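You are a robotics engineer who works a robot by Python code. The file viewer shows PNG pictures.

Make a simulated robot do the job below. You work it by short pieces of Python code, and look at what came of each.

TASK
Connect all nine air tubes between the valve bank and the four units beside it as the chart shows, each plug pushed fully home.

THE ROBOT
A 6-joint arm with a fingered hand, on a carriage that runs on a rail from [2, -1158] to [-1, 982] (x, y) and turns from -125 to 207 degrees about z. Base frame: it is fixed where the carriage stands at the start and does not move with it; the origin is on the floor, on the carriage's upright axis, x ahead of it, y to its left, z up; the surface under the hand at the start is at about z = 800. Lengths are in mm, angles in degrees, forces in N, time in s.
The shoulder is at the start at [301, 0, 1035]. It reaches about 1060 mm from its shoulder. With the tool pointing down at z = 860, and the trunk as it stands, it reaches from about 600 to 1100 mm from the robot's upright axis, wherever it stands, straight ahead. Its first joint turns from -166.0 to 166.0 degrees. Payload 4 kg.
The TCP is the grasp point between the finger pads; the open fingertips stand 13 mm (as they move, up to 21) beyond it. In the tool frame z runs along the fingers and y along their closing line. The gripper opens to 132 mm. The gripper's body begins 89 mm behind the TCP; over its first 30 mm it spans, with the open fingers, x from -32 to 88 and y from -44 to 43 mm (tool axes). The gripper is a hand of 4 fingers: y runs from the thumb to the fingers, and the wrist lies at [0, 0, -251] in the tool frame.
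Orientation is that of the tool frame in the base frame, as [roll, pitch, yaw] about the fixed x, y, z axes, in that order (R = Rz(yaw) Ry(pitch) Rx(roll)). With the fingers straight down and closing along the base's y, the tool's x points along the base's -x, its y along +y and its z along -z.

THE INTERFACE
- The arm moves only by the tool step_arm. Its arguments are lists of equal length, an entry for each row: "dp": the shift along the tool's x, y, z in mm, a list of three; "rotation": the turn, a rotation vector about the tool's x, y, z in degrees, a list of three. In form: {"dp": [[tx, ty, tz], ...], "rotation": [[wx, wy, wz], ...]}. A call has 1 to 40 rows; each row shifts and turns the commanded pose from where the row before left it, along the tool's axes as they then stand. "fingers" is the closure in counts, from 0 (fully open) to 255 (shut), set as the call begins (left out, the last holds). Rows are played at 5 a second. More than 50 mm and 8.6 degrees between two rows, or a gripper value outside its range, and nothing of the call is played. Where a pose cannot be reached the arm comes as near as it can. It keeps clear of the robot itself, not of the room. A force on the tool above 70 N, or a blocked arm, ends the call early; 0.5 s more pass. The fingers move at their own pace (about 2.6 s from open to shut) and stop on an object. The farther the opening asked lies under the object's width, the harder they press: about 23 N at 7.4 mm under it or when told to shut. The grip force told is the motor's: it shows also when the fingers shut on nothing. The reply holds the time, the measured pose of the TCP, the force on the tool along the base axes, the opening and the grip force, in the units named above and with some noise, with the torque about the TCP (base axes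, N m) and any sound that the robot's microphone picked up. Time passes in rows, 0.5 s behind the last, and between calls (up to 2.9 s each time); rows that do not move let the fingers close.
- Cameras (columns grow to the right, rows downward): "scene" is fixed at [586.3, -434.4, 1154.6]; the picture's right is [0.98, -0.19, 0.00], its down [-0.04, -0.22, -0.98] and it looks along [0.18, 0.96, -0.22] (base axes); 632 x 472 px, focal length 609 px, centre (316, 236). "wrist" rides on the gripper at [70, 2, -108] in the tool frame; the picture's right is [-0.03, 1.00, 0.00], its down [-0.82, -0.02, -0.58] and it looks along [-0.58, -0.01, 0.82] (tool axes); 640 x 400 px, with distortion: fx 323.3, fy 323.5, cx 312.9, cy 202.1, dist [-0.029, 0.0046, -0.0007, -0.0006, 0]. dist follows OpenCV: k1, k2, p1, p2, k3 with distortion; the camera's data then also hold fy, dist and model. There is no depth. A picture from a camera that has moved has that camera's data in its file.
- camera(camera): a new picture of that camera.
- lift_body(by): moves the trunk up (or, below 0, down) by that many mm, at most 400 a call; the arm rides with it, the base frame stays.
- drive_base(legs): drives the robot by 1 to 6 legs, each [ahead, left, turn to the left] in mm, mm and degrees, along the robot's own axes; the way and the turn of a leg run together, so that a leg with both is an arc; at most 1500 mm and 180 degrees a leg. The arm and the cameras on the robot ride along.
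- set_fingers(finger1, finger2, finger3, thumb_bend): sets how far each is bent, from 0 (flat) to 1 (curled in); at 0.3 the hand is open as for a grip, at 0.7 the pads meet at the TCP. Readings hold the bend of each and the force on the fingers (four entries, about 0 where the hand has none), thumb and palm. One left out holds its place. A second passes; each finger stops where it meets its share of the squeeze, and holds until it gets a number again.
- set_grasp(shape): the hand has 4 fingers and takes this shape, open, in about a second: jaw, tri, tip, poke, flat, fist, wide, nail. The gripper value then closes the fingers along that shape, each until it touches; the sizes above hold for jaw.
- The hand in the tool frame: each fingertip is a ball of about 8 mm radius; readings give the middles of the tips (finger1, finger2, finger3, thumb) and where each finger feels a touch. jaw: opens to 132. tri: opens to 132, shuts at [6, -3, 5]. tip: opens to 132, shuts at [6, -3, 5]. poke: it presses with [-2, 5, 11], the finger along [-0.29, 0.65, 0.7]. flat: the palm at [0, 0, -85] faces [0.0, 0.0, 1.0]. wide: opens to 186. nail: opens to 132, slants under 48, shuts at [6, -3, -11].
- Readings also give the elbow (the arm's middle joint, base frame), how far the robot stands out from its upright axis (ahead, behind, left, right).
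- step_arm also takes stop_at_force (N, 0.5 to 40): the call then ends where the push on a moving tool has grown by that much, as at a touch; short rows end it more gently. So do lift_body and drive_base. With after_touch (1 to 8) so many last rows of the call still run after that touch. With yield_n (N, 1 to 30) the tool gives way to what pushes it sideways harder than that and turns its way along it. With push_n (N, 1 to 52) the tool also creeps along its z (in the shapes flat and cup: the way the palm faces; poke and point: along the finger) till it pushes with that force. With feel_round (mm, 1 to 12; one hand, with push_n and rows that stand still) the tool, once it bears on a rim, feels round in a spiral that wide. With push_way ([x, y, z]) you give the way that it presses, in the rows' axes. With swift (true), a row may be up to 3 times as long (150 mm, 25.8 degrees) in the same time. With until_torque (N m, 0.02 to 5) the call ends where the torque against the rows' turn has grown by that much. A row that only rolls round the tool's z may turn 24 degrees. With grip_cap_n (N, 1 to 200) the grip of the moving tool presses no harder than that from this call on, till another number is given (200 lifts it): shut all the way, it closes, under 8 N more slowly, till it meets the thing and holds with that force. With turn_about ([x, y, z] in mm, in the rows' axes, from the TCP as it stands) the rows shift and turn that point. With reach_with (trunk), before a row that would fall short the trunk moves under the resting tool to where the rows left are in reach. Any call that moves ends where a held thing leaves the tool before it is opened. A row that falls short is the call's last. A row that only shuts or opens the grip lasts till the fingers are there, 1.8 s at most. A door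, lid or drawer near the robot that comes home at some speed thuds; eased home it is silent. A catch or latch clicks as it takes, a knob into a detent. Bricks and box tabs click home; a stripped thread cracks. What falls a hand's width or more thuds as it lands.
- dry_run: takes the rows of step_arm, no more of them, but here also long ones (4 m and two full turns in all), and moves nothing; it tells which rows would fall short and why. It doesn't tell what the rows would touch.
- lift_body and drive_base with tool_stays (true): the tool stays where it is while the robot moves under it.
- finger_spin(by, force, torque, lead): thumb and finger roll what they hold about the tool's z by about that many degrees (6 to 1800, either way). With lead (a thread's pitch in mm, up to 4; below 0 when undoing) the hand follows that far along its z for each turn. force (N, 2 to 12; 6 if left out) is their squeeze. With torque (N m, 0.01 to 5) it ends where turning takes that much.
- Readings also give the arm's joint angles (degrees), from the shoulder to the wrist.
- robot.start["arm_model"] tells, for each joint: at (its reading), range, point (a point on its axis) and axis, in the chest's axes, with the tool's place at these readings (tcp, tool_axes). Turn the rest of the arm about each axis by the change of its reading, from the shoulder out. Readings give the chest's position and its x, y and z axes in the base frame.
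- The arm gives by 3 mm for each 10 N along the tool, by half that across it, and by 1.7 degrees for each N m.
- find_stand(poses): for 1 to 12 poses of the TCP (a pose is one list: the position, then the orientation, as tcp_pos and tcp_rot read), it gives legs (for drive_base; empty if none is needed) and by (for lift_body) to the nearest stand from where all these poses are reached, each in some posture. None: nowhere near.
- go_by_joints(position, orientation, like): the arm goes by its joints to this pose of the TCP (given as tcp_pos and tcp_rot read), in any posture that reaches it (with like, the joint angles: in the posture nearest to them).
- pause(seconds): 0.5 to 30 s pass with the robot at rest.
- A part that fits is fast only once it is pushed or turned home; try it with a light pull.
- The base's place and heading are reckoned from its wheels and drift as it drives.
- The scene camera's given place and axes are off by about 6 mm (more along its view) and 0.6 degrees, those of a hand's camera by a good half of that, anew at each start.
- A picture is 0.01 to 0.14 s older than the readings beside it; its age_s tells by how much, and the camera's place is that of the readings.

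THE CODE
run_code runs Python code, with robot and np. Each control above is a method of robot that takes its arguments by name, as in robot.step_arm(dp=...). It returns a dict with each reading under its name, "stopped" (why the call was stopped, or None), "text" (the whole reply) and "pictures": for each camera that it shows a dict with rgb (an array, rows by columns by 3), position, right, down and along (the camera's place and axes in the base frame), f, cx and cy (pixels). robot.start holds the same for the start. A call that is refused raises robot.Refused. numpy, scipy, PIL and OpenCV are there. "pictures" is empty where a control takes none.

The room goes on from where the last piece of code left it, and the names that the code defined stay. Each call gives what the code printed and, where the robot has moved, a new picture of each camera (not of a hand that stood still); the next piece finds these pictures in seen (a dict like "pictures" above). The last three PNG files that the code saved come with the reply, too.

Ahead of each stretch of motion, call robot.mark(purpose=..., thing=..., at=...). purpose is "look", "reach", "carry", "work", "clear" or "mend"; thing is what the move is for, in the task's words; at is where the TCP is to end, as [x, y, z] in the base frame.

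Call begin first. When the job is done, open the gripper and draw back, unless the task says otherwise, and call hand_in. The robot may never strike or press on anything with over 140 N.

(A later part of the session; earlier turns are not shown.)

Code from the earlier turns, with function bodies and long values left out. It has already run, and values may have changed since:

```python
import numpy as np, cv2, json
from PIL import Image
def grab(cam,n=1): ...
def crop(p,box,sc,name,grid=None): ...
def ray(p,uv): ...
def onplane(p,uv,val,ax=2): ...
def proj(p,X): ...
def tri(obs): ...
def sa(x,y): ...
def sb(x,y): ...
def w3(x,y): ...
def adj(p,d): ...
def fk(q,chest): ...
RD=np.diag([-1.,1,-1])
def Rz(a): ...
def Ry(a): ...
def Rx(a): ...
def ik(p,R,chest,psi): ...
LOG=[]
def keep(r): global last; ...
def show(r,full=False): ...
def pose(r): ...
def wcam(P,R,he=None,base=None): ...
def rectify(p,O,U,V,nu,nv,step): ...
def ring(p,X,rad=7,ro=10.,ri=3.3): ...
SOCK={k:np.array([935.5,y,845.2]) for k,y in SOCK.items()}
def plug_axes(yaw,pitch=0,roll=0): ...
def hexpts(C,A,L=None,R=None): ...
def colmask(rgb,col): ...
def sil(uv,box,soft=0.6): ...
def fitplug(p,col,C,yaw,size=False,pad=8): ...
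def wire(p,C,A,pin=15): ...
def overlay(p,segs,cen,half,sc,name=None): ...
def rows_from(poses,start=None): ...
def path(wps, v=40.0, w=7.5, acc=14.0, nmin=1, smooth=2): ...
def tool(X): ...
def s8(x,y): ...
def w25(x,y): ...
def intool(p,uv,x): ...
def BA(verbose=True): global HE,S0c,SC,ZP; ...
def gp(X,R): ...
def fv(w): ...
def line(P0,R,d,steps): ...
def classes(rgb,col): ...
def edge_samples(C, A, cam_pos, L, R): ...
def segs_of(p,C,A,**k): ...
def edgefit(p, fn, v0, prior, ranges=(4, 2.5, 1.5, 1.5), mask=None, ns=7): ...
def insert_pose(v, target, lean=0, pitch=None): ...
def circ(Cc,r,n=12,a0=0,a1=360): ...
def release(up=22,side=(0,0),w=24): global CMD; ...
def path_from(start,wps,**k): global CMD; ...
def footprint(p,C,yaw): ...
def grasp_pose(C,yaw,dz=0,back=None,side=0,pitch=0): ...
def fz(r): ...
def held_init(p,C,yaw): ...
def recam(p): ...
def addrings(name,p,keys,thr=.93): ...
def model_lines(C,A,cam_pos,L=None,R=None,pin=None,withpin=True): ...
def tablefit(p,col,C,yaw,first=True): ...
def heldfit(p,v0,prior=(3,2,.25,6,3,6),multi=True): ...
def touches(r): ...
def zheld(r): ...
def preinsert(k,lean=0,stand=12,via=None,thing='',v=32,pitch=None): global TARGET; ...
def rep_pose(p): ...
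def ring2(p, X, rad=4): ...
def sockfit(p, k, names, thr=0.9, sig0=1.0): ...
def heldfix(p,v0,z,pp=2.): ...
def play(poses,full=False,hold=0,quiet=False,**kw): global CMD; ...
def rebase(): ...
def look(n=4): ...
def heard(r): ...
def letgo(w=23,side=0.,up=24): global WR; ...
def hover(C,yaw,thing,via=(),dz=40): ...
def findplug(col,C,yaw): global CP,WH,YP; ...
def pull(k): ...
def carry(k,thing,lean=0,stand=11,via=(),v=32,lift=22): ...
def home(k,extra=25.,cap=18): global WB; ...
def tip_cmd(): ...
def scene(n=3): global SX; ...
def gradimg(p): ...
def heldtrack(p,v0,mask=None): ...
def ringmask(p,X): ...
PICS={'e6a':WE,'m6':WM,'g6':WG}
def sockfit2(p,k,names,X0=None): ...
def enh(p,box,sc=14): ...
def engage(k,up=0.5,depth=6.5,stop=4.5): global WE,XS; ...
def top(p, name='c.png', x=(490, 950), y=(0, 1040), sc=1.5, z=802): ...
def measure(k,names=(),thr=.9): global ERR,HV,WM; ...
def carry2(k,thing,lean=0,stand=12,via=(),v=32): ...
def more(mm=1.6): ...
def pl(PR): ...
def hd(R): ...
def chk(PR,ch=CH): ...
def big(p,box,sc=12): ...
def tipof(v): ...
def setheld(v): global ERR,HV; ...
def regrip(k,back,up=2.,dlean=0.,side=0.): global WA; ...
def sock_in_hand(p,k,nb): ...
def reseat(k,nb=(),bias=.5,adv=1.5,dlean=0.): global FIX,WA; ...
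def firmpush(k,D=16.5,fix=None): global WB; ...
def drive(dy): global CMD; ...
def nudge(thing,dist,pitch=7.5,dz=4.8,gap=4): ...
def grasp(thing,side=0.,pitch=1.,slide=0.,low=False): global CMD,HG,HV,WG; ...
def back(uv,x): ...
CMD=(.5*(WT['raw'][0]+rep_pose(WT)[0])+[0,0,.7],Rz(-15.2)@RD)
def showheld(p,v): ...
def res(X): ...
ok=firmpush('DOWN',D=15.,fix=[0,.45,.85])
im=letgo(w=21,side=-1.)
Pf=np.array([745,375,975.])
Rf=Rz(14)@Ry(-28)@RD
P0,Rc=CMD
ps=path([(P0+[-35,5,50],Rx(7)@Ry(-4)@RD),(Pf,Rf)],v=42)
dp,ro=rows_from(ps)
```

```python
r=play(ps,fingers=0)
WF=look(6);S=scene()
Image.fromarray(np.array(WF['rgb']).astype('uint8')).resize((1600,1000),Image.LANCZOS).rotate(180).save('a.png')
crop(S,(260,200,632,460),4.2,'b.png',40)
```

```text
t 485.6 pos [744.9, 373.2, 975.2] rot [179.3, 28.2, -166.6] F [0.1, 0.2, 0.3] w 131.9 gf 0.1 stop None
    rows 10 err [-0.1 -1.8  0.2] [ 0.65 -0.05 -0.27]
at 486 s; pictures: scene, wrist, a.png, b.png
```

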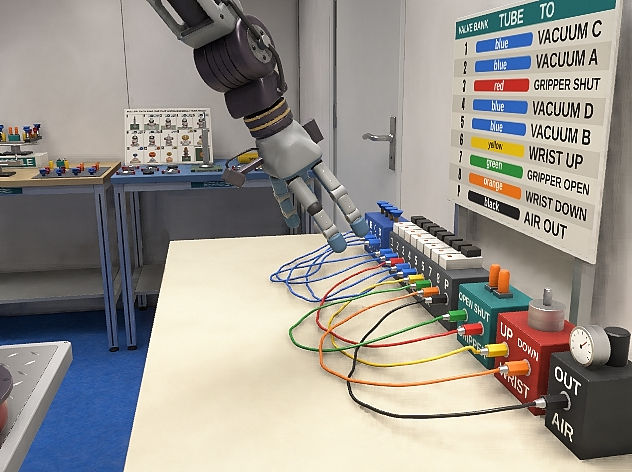

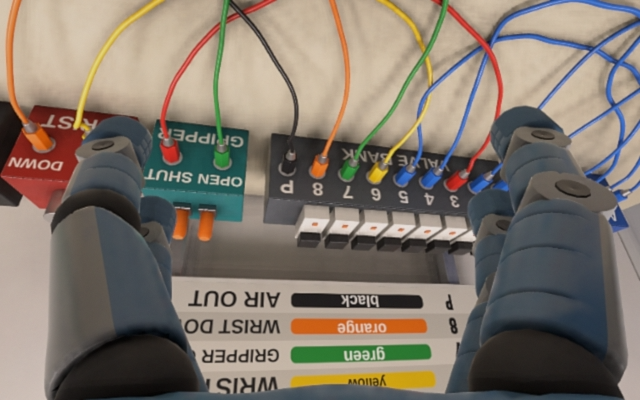

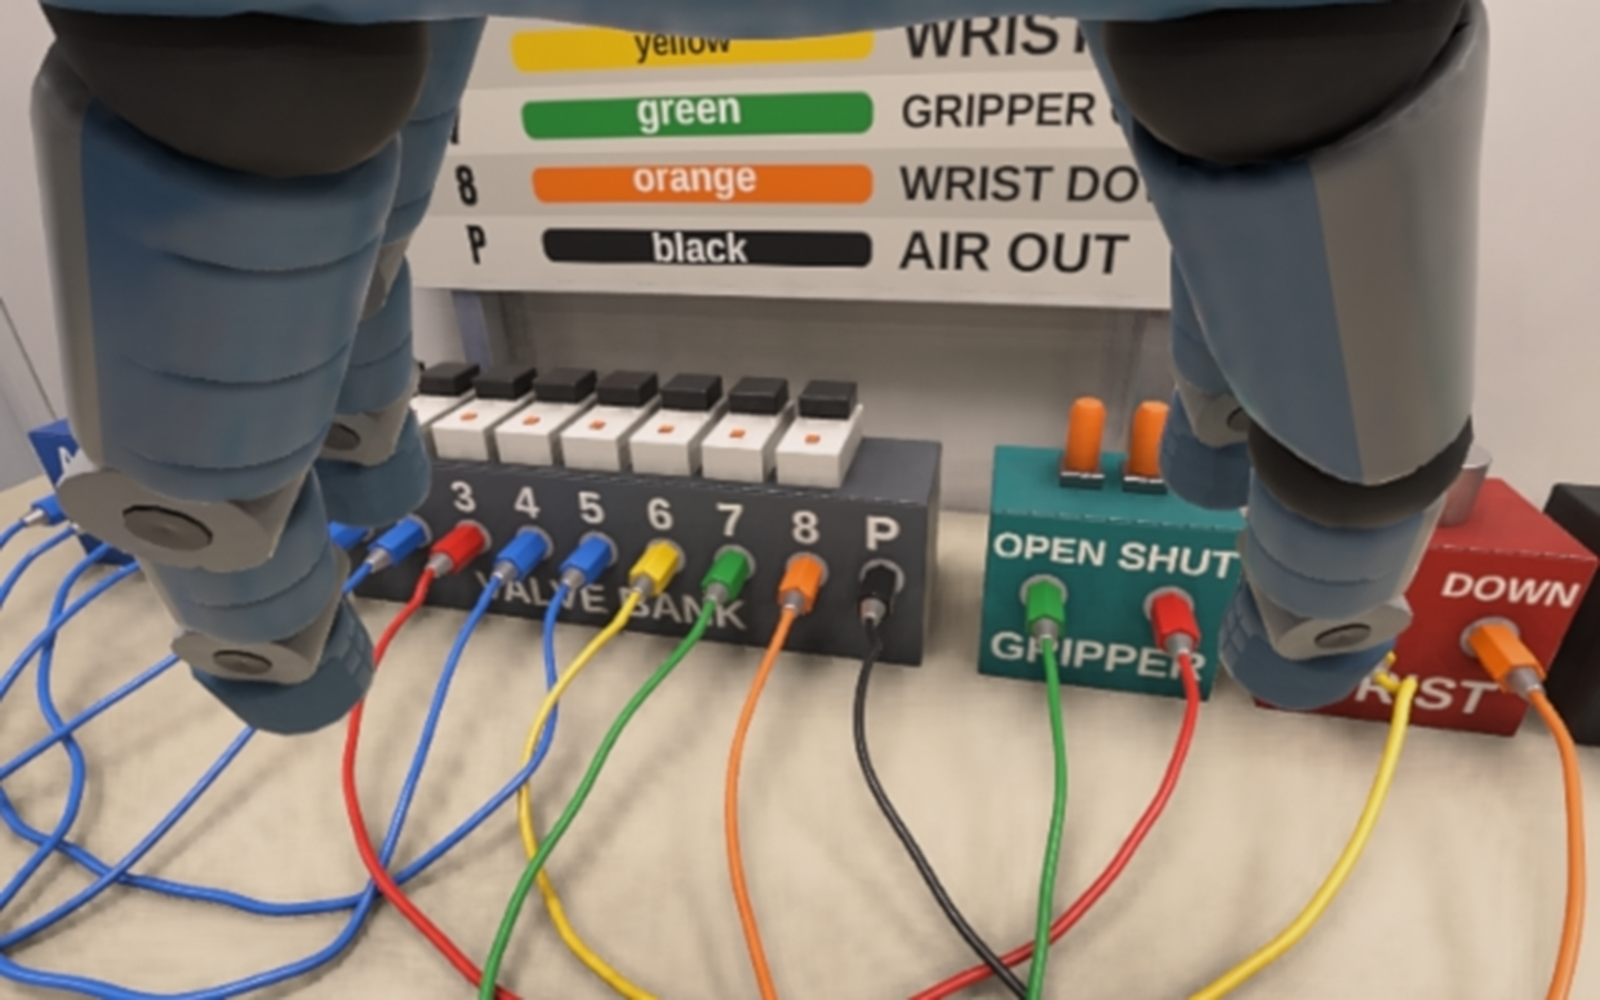

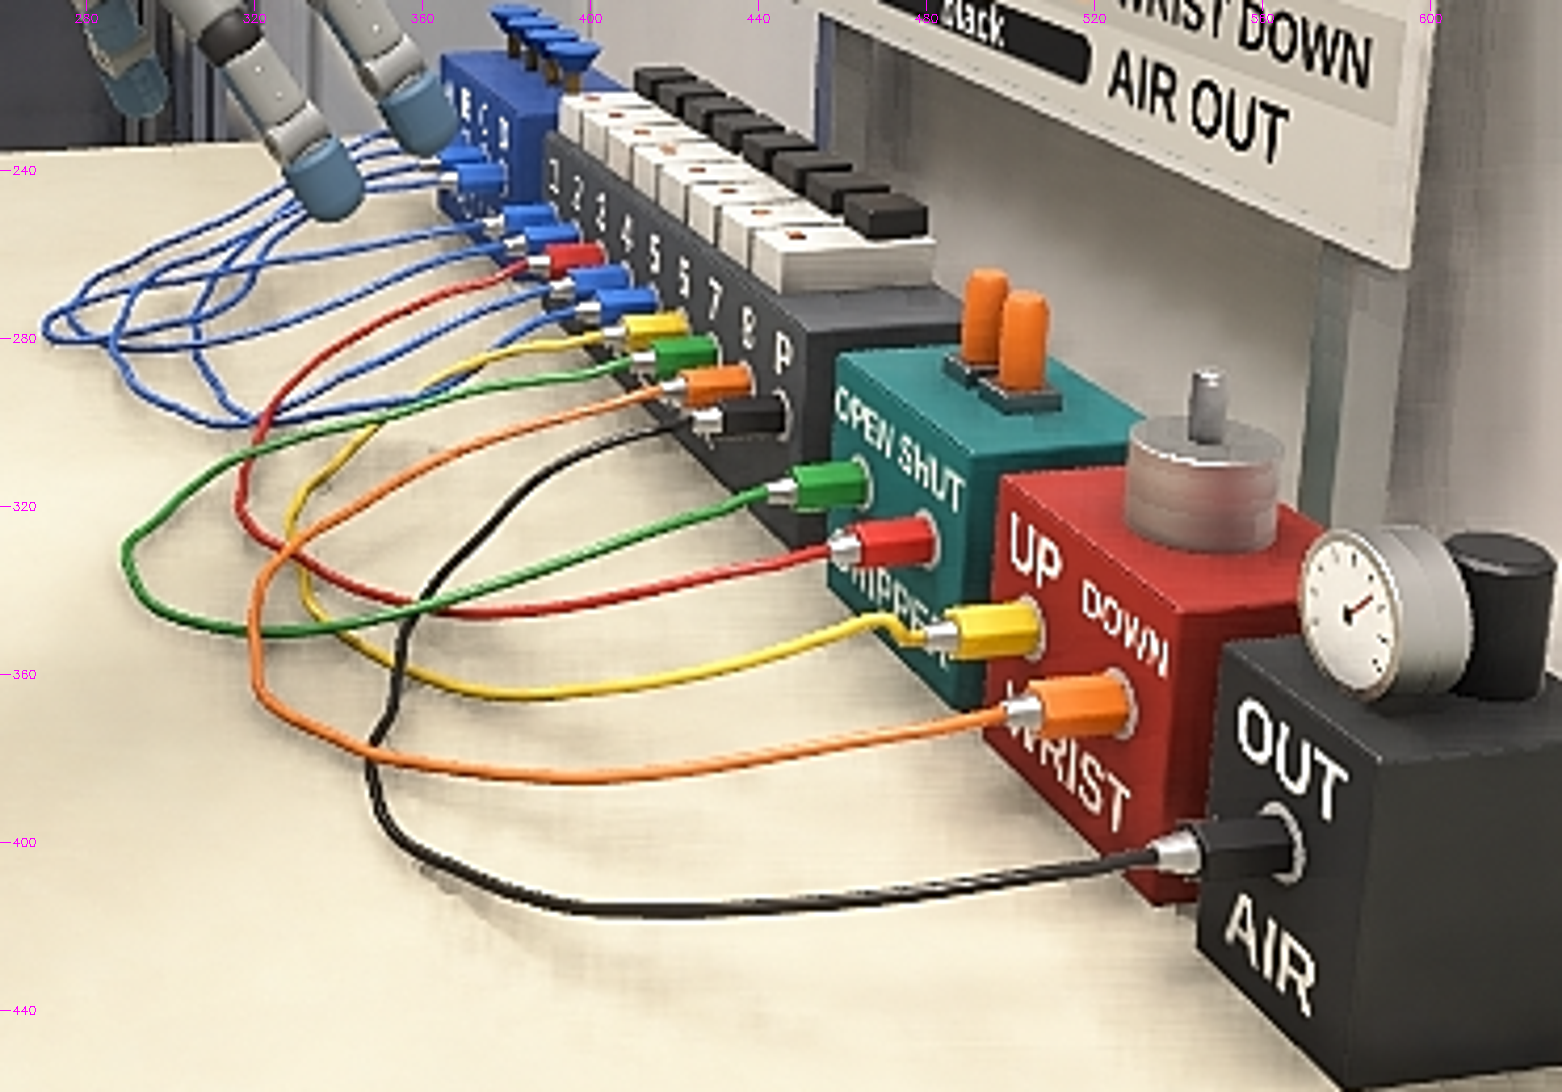

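```python
ims=[np.array(r['pictures']['scene']['rgb'],float) for r in LOG[-7:-1] if r.get('pictures') and 'scene' in r['pictures']]
print(len(ims))
A=np.mean(ims,0).astype('uint8')
Image.fromarray(A[205:315,262:422]).resize((1600,1100),Image.LANCZOS).save('a.png')
```

```text
0
numpy/_core/fromnumeric.py:3860: RuntimeWarning: Mean of empty slice.
  return _methods._mean(a, axis=axis, dtype=dtype,
numpy/_core/_methods.py:144: RuntimeWarning: invalid value encountered in scalar divide
  ret = ret.dtype.type(ret / rcount)
code189:3: RuntimeWarning: invalid value encountered in cast
  A=np.mean(ims,0).astype('uint8')
Traceback (most recent call last):
  File "code189", line 4, in <module>
    Image.fromarray(A[205:315,262:422]).resize((1600,1100),Image.LANCZOS).save('a.png')
                    ~^^^^^^^^^^^^^^^^^
IndexError: invalid index to scalar variable.
at 486 s; pictures: none, as the robot has not moved
```

```python
A=np.mean([np.array(robot.camera(camera='scene')['pictures']['scene']['rgb'],float) for _ in range(6)],0).astype('uint8')
Image.fromarray(A[205:315,262:422]).resize((1600,1100),Image.LANCZOS).save('a.png')
Image.fromarray(np.array(WF['rgb']).astype('uint8')[0:240,400:640]).resize((1200,1200),Image.LANCZOS).rotate(180).save('b.png')
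```

```text
at 486 s; pictures: a.png, b.png
```

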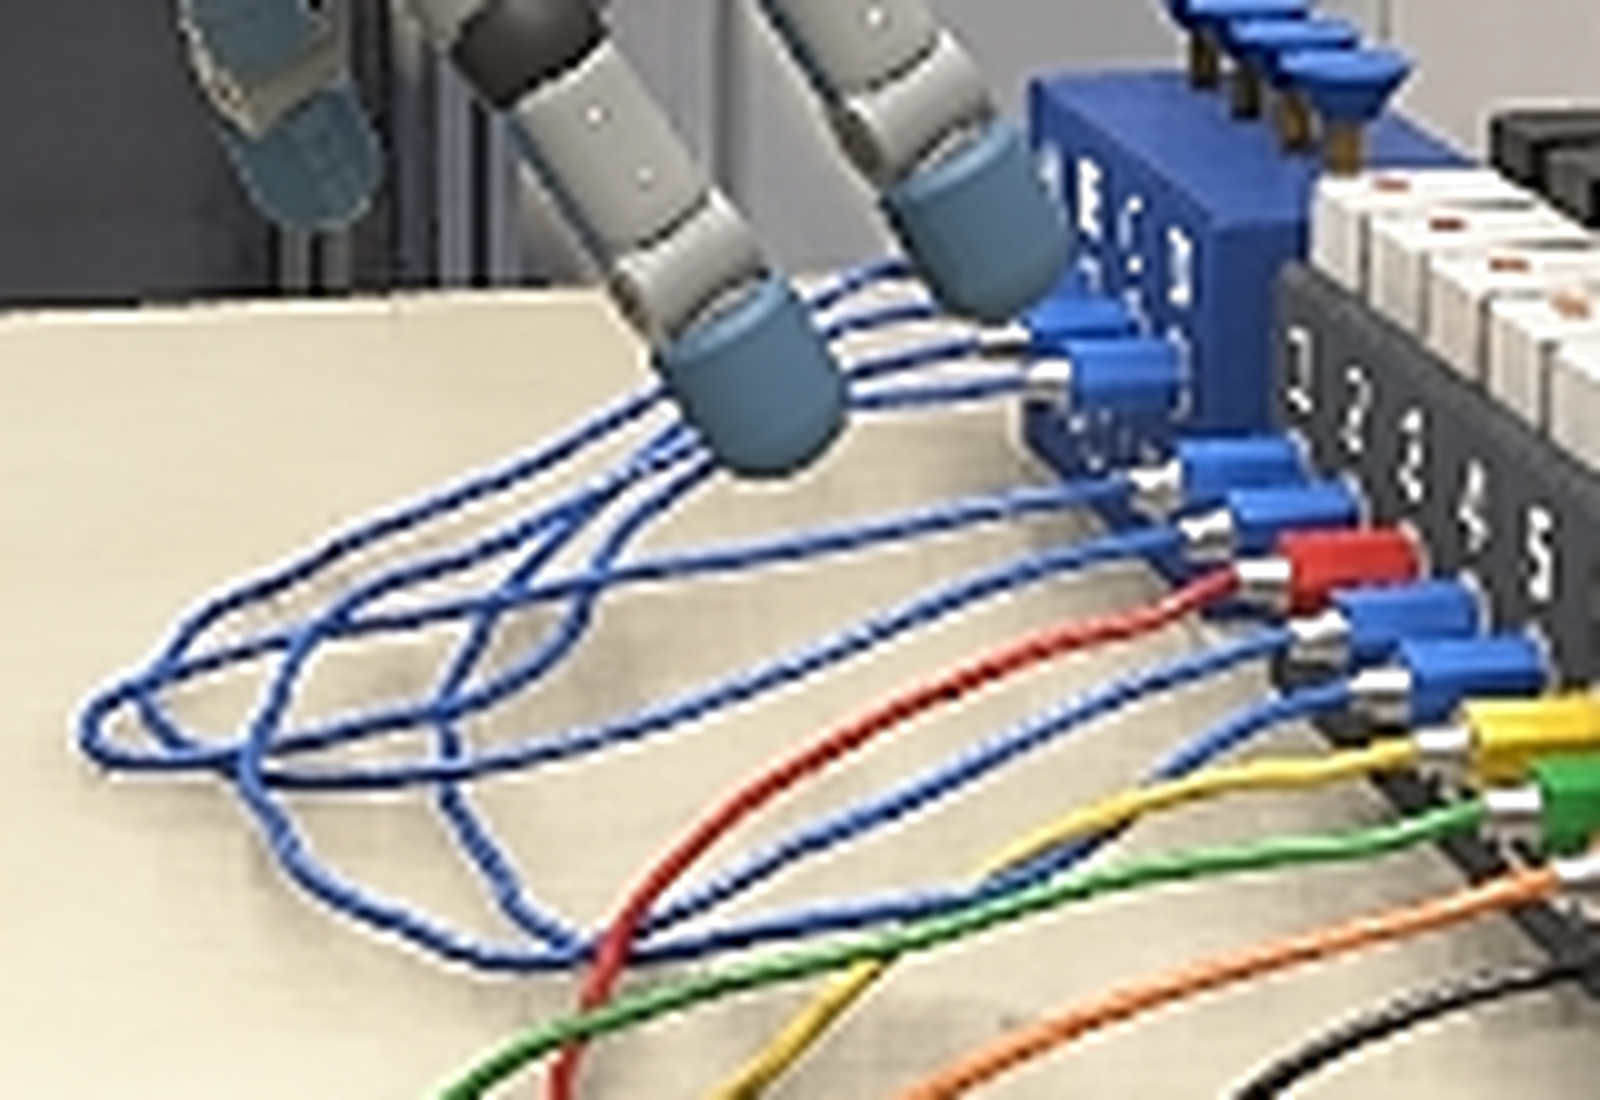

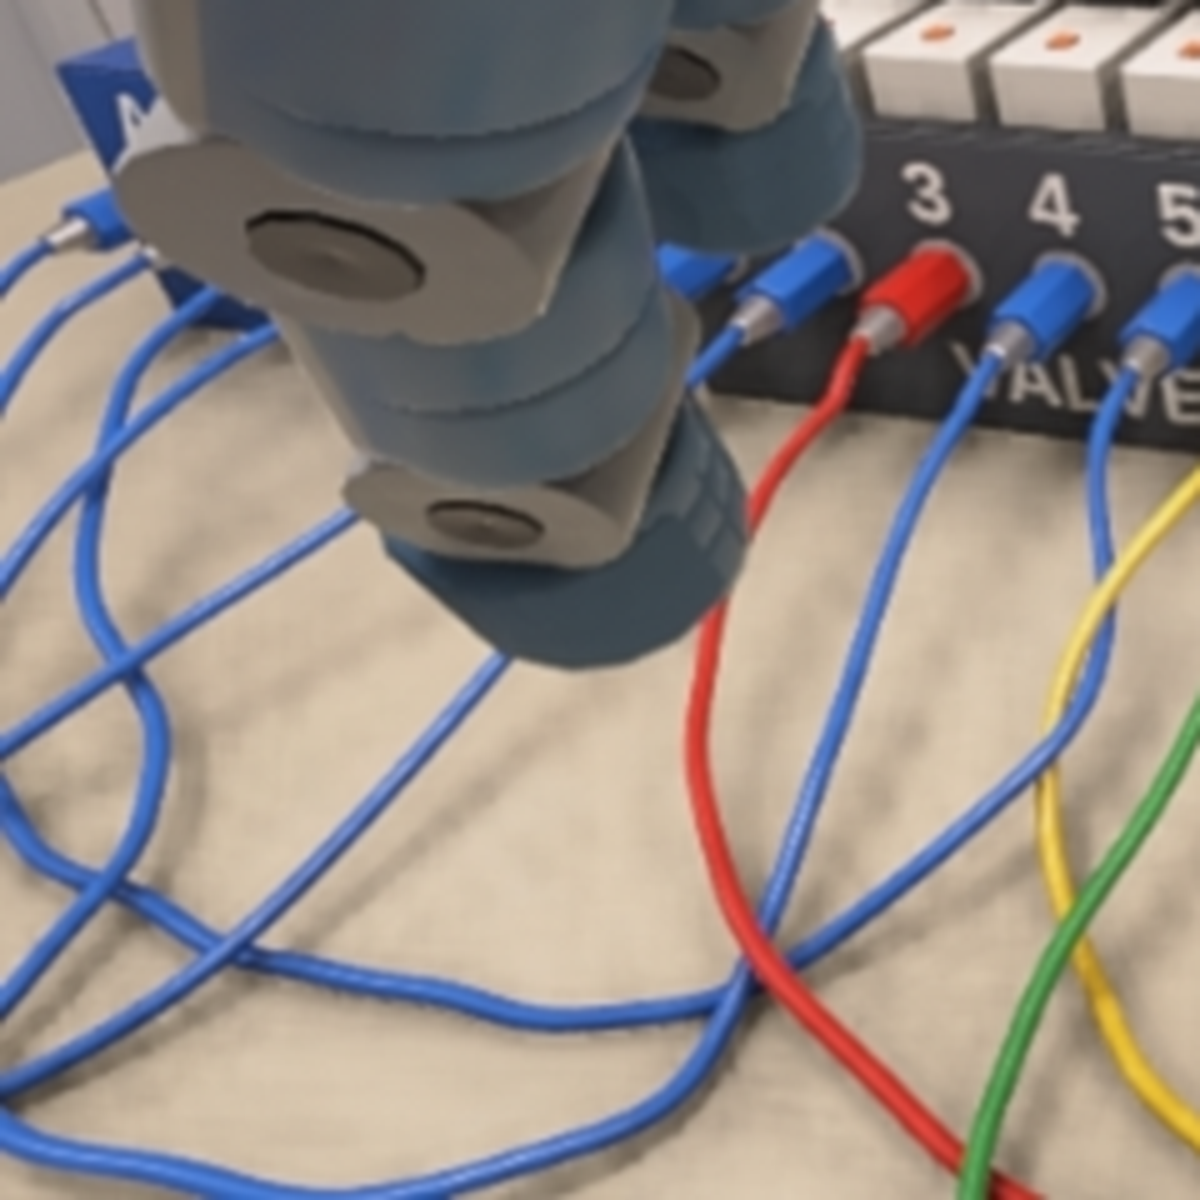

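```python
print(list(PICS.keys()))
def ray(p,uv):
    K=np.array([[p['f'],0,p['cx']],[0,p.get('fy',p['f']),p['cy']],[0,0,1.]])
    x=cv2.undistortPoints(np.array([[uv]],float),K,np.array(p.get('dist',[0]*5),float)).ravel()
    return np.array(p['position']),np.array(p['right'])*x[0]+np.array(p['down'])*x[1]+np.array(p['along'])
def w(u,v): return (640-u/5-.5,240-v/5-.5)
pts={'D1':w(200,375),'D2':w(105,460),'D3':w(5,580),'B1':w(70,305),'B2':w(5,400),'in1':w(240,955),'in2':w(60,868),'in3':w(5,800),'C1':w(90,560),'out':w(5,1130)}
im=np.array(Image.fromarray(A[205:315,262:422]).resize((1600,1100),Image.LANCZOS))
cols={'D':(255,0,0),'B':(0,170,0),'i':(255,0,255),'C':(0,0,0),'o':(255,128,0)}
for k,uv in pts.items():
    o,d=ray(WF,uv);X=np.array([o+d*(z-o[2])/d[2] for z in(802,812,822,832,842)])
    q=((proj(S,X)-[262,205]+.5)*10).astype(int)
    for a in q: cv2.circle(im,tuple(int(t) for t in a),3,cols[k[0]],-1)
    cv2.polylines(im,[q.reshape(-1,1,2).astype(np.int32)],False,cols[k[0]],1);cv2.putText(im,k,tuple(int(t) for t in q[0]+[4,14]),0,.6,cols[k[0]],2)
Image.fromarray(im[200:1050,0:1250]).save('a.png')
ks=[k for k in('mB','m5','mD','m4','m3','m6') if k in PICS]
ims=[np.array(Image.fromarray(np.array(PICS[k]['rgb']).astype('uint8'))) for k in ks]
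while len(ims)<6: ims.append(ims[0]*0)
Image.fromarray(np.vstack([np.hstack(ims[i:i+2]) for i in(0,2,4)])).save('b.png');print(ks)
```

```text
['e6a', 'm6', 'g6', 'n6', 'e6', 'a6', 'h6', 'mOUT', 'eOUT', 'aOUT', 'hOUT', 'm4', 'e4', 'a4', 'h4', 'mC', 'eC', 'aC', 'hC', 'm3', 'e3', 'a3', 'h3', 'mSHUT', 'eSHUT', 'aSHUT', 'hSHUT', 'm2', 'e2', 'a2', 'h2', 'mA', 'eA', 'aA', 'hA', 'm1', 'e1', 'a1', 'h1', 'mD', 'eD', 'aD', 'hD', 'm7', 'e7', 'a7', 'h7', 'm8', 'e8', 'a8', 'h8', 'mP', 'eP', 'aP', 'hP', 'mOPEN', 'eOPEN', 'aOPEN', 'hOPEN', 'mDOWN', 'eDOWN', 'aDOWN', 'hDOWN']
['mD', 'm4', 'm3', 'm6']
at 486 s; pictures: a.png, b.png
```

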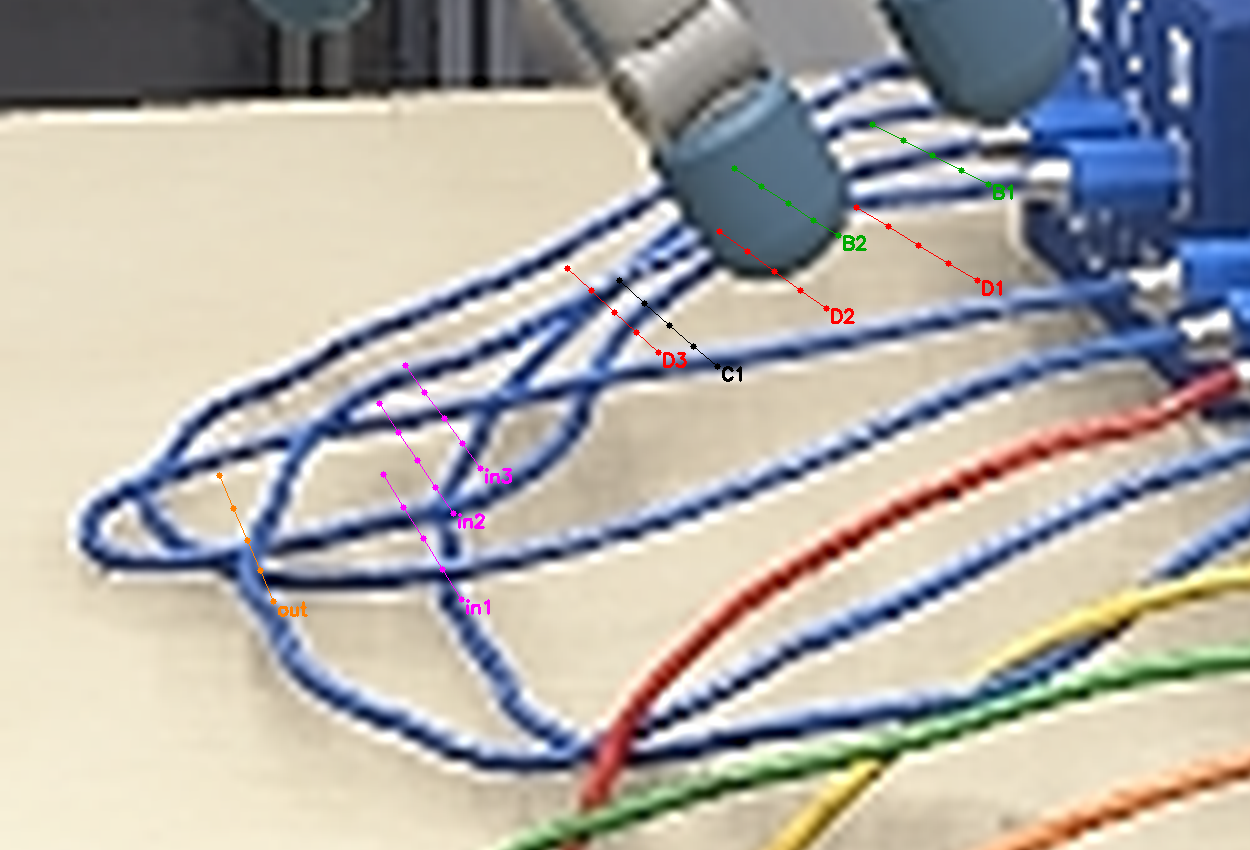

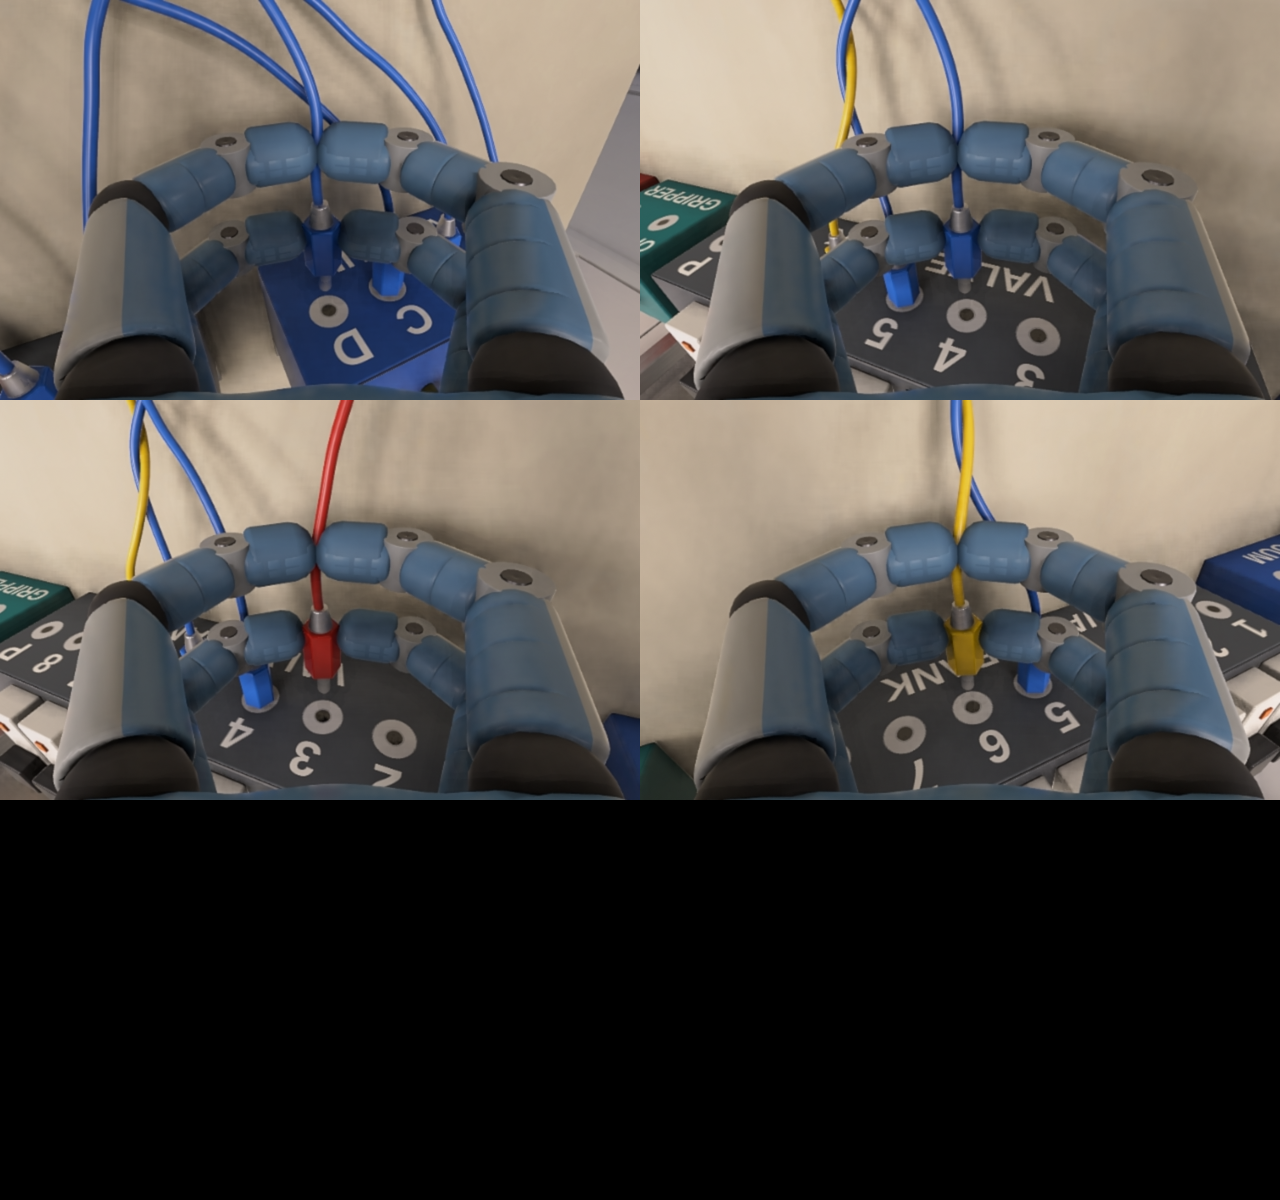

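Request:
hand_in()

```text
Handed in.
```

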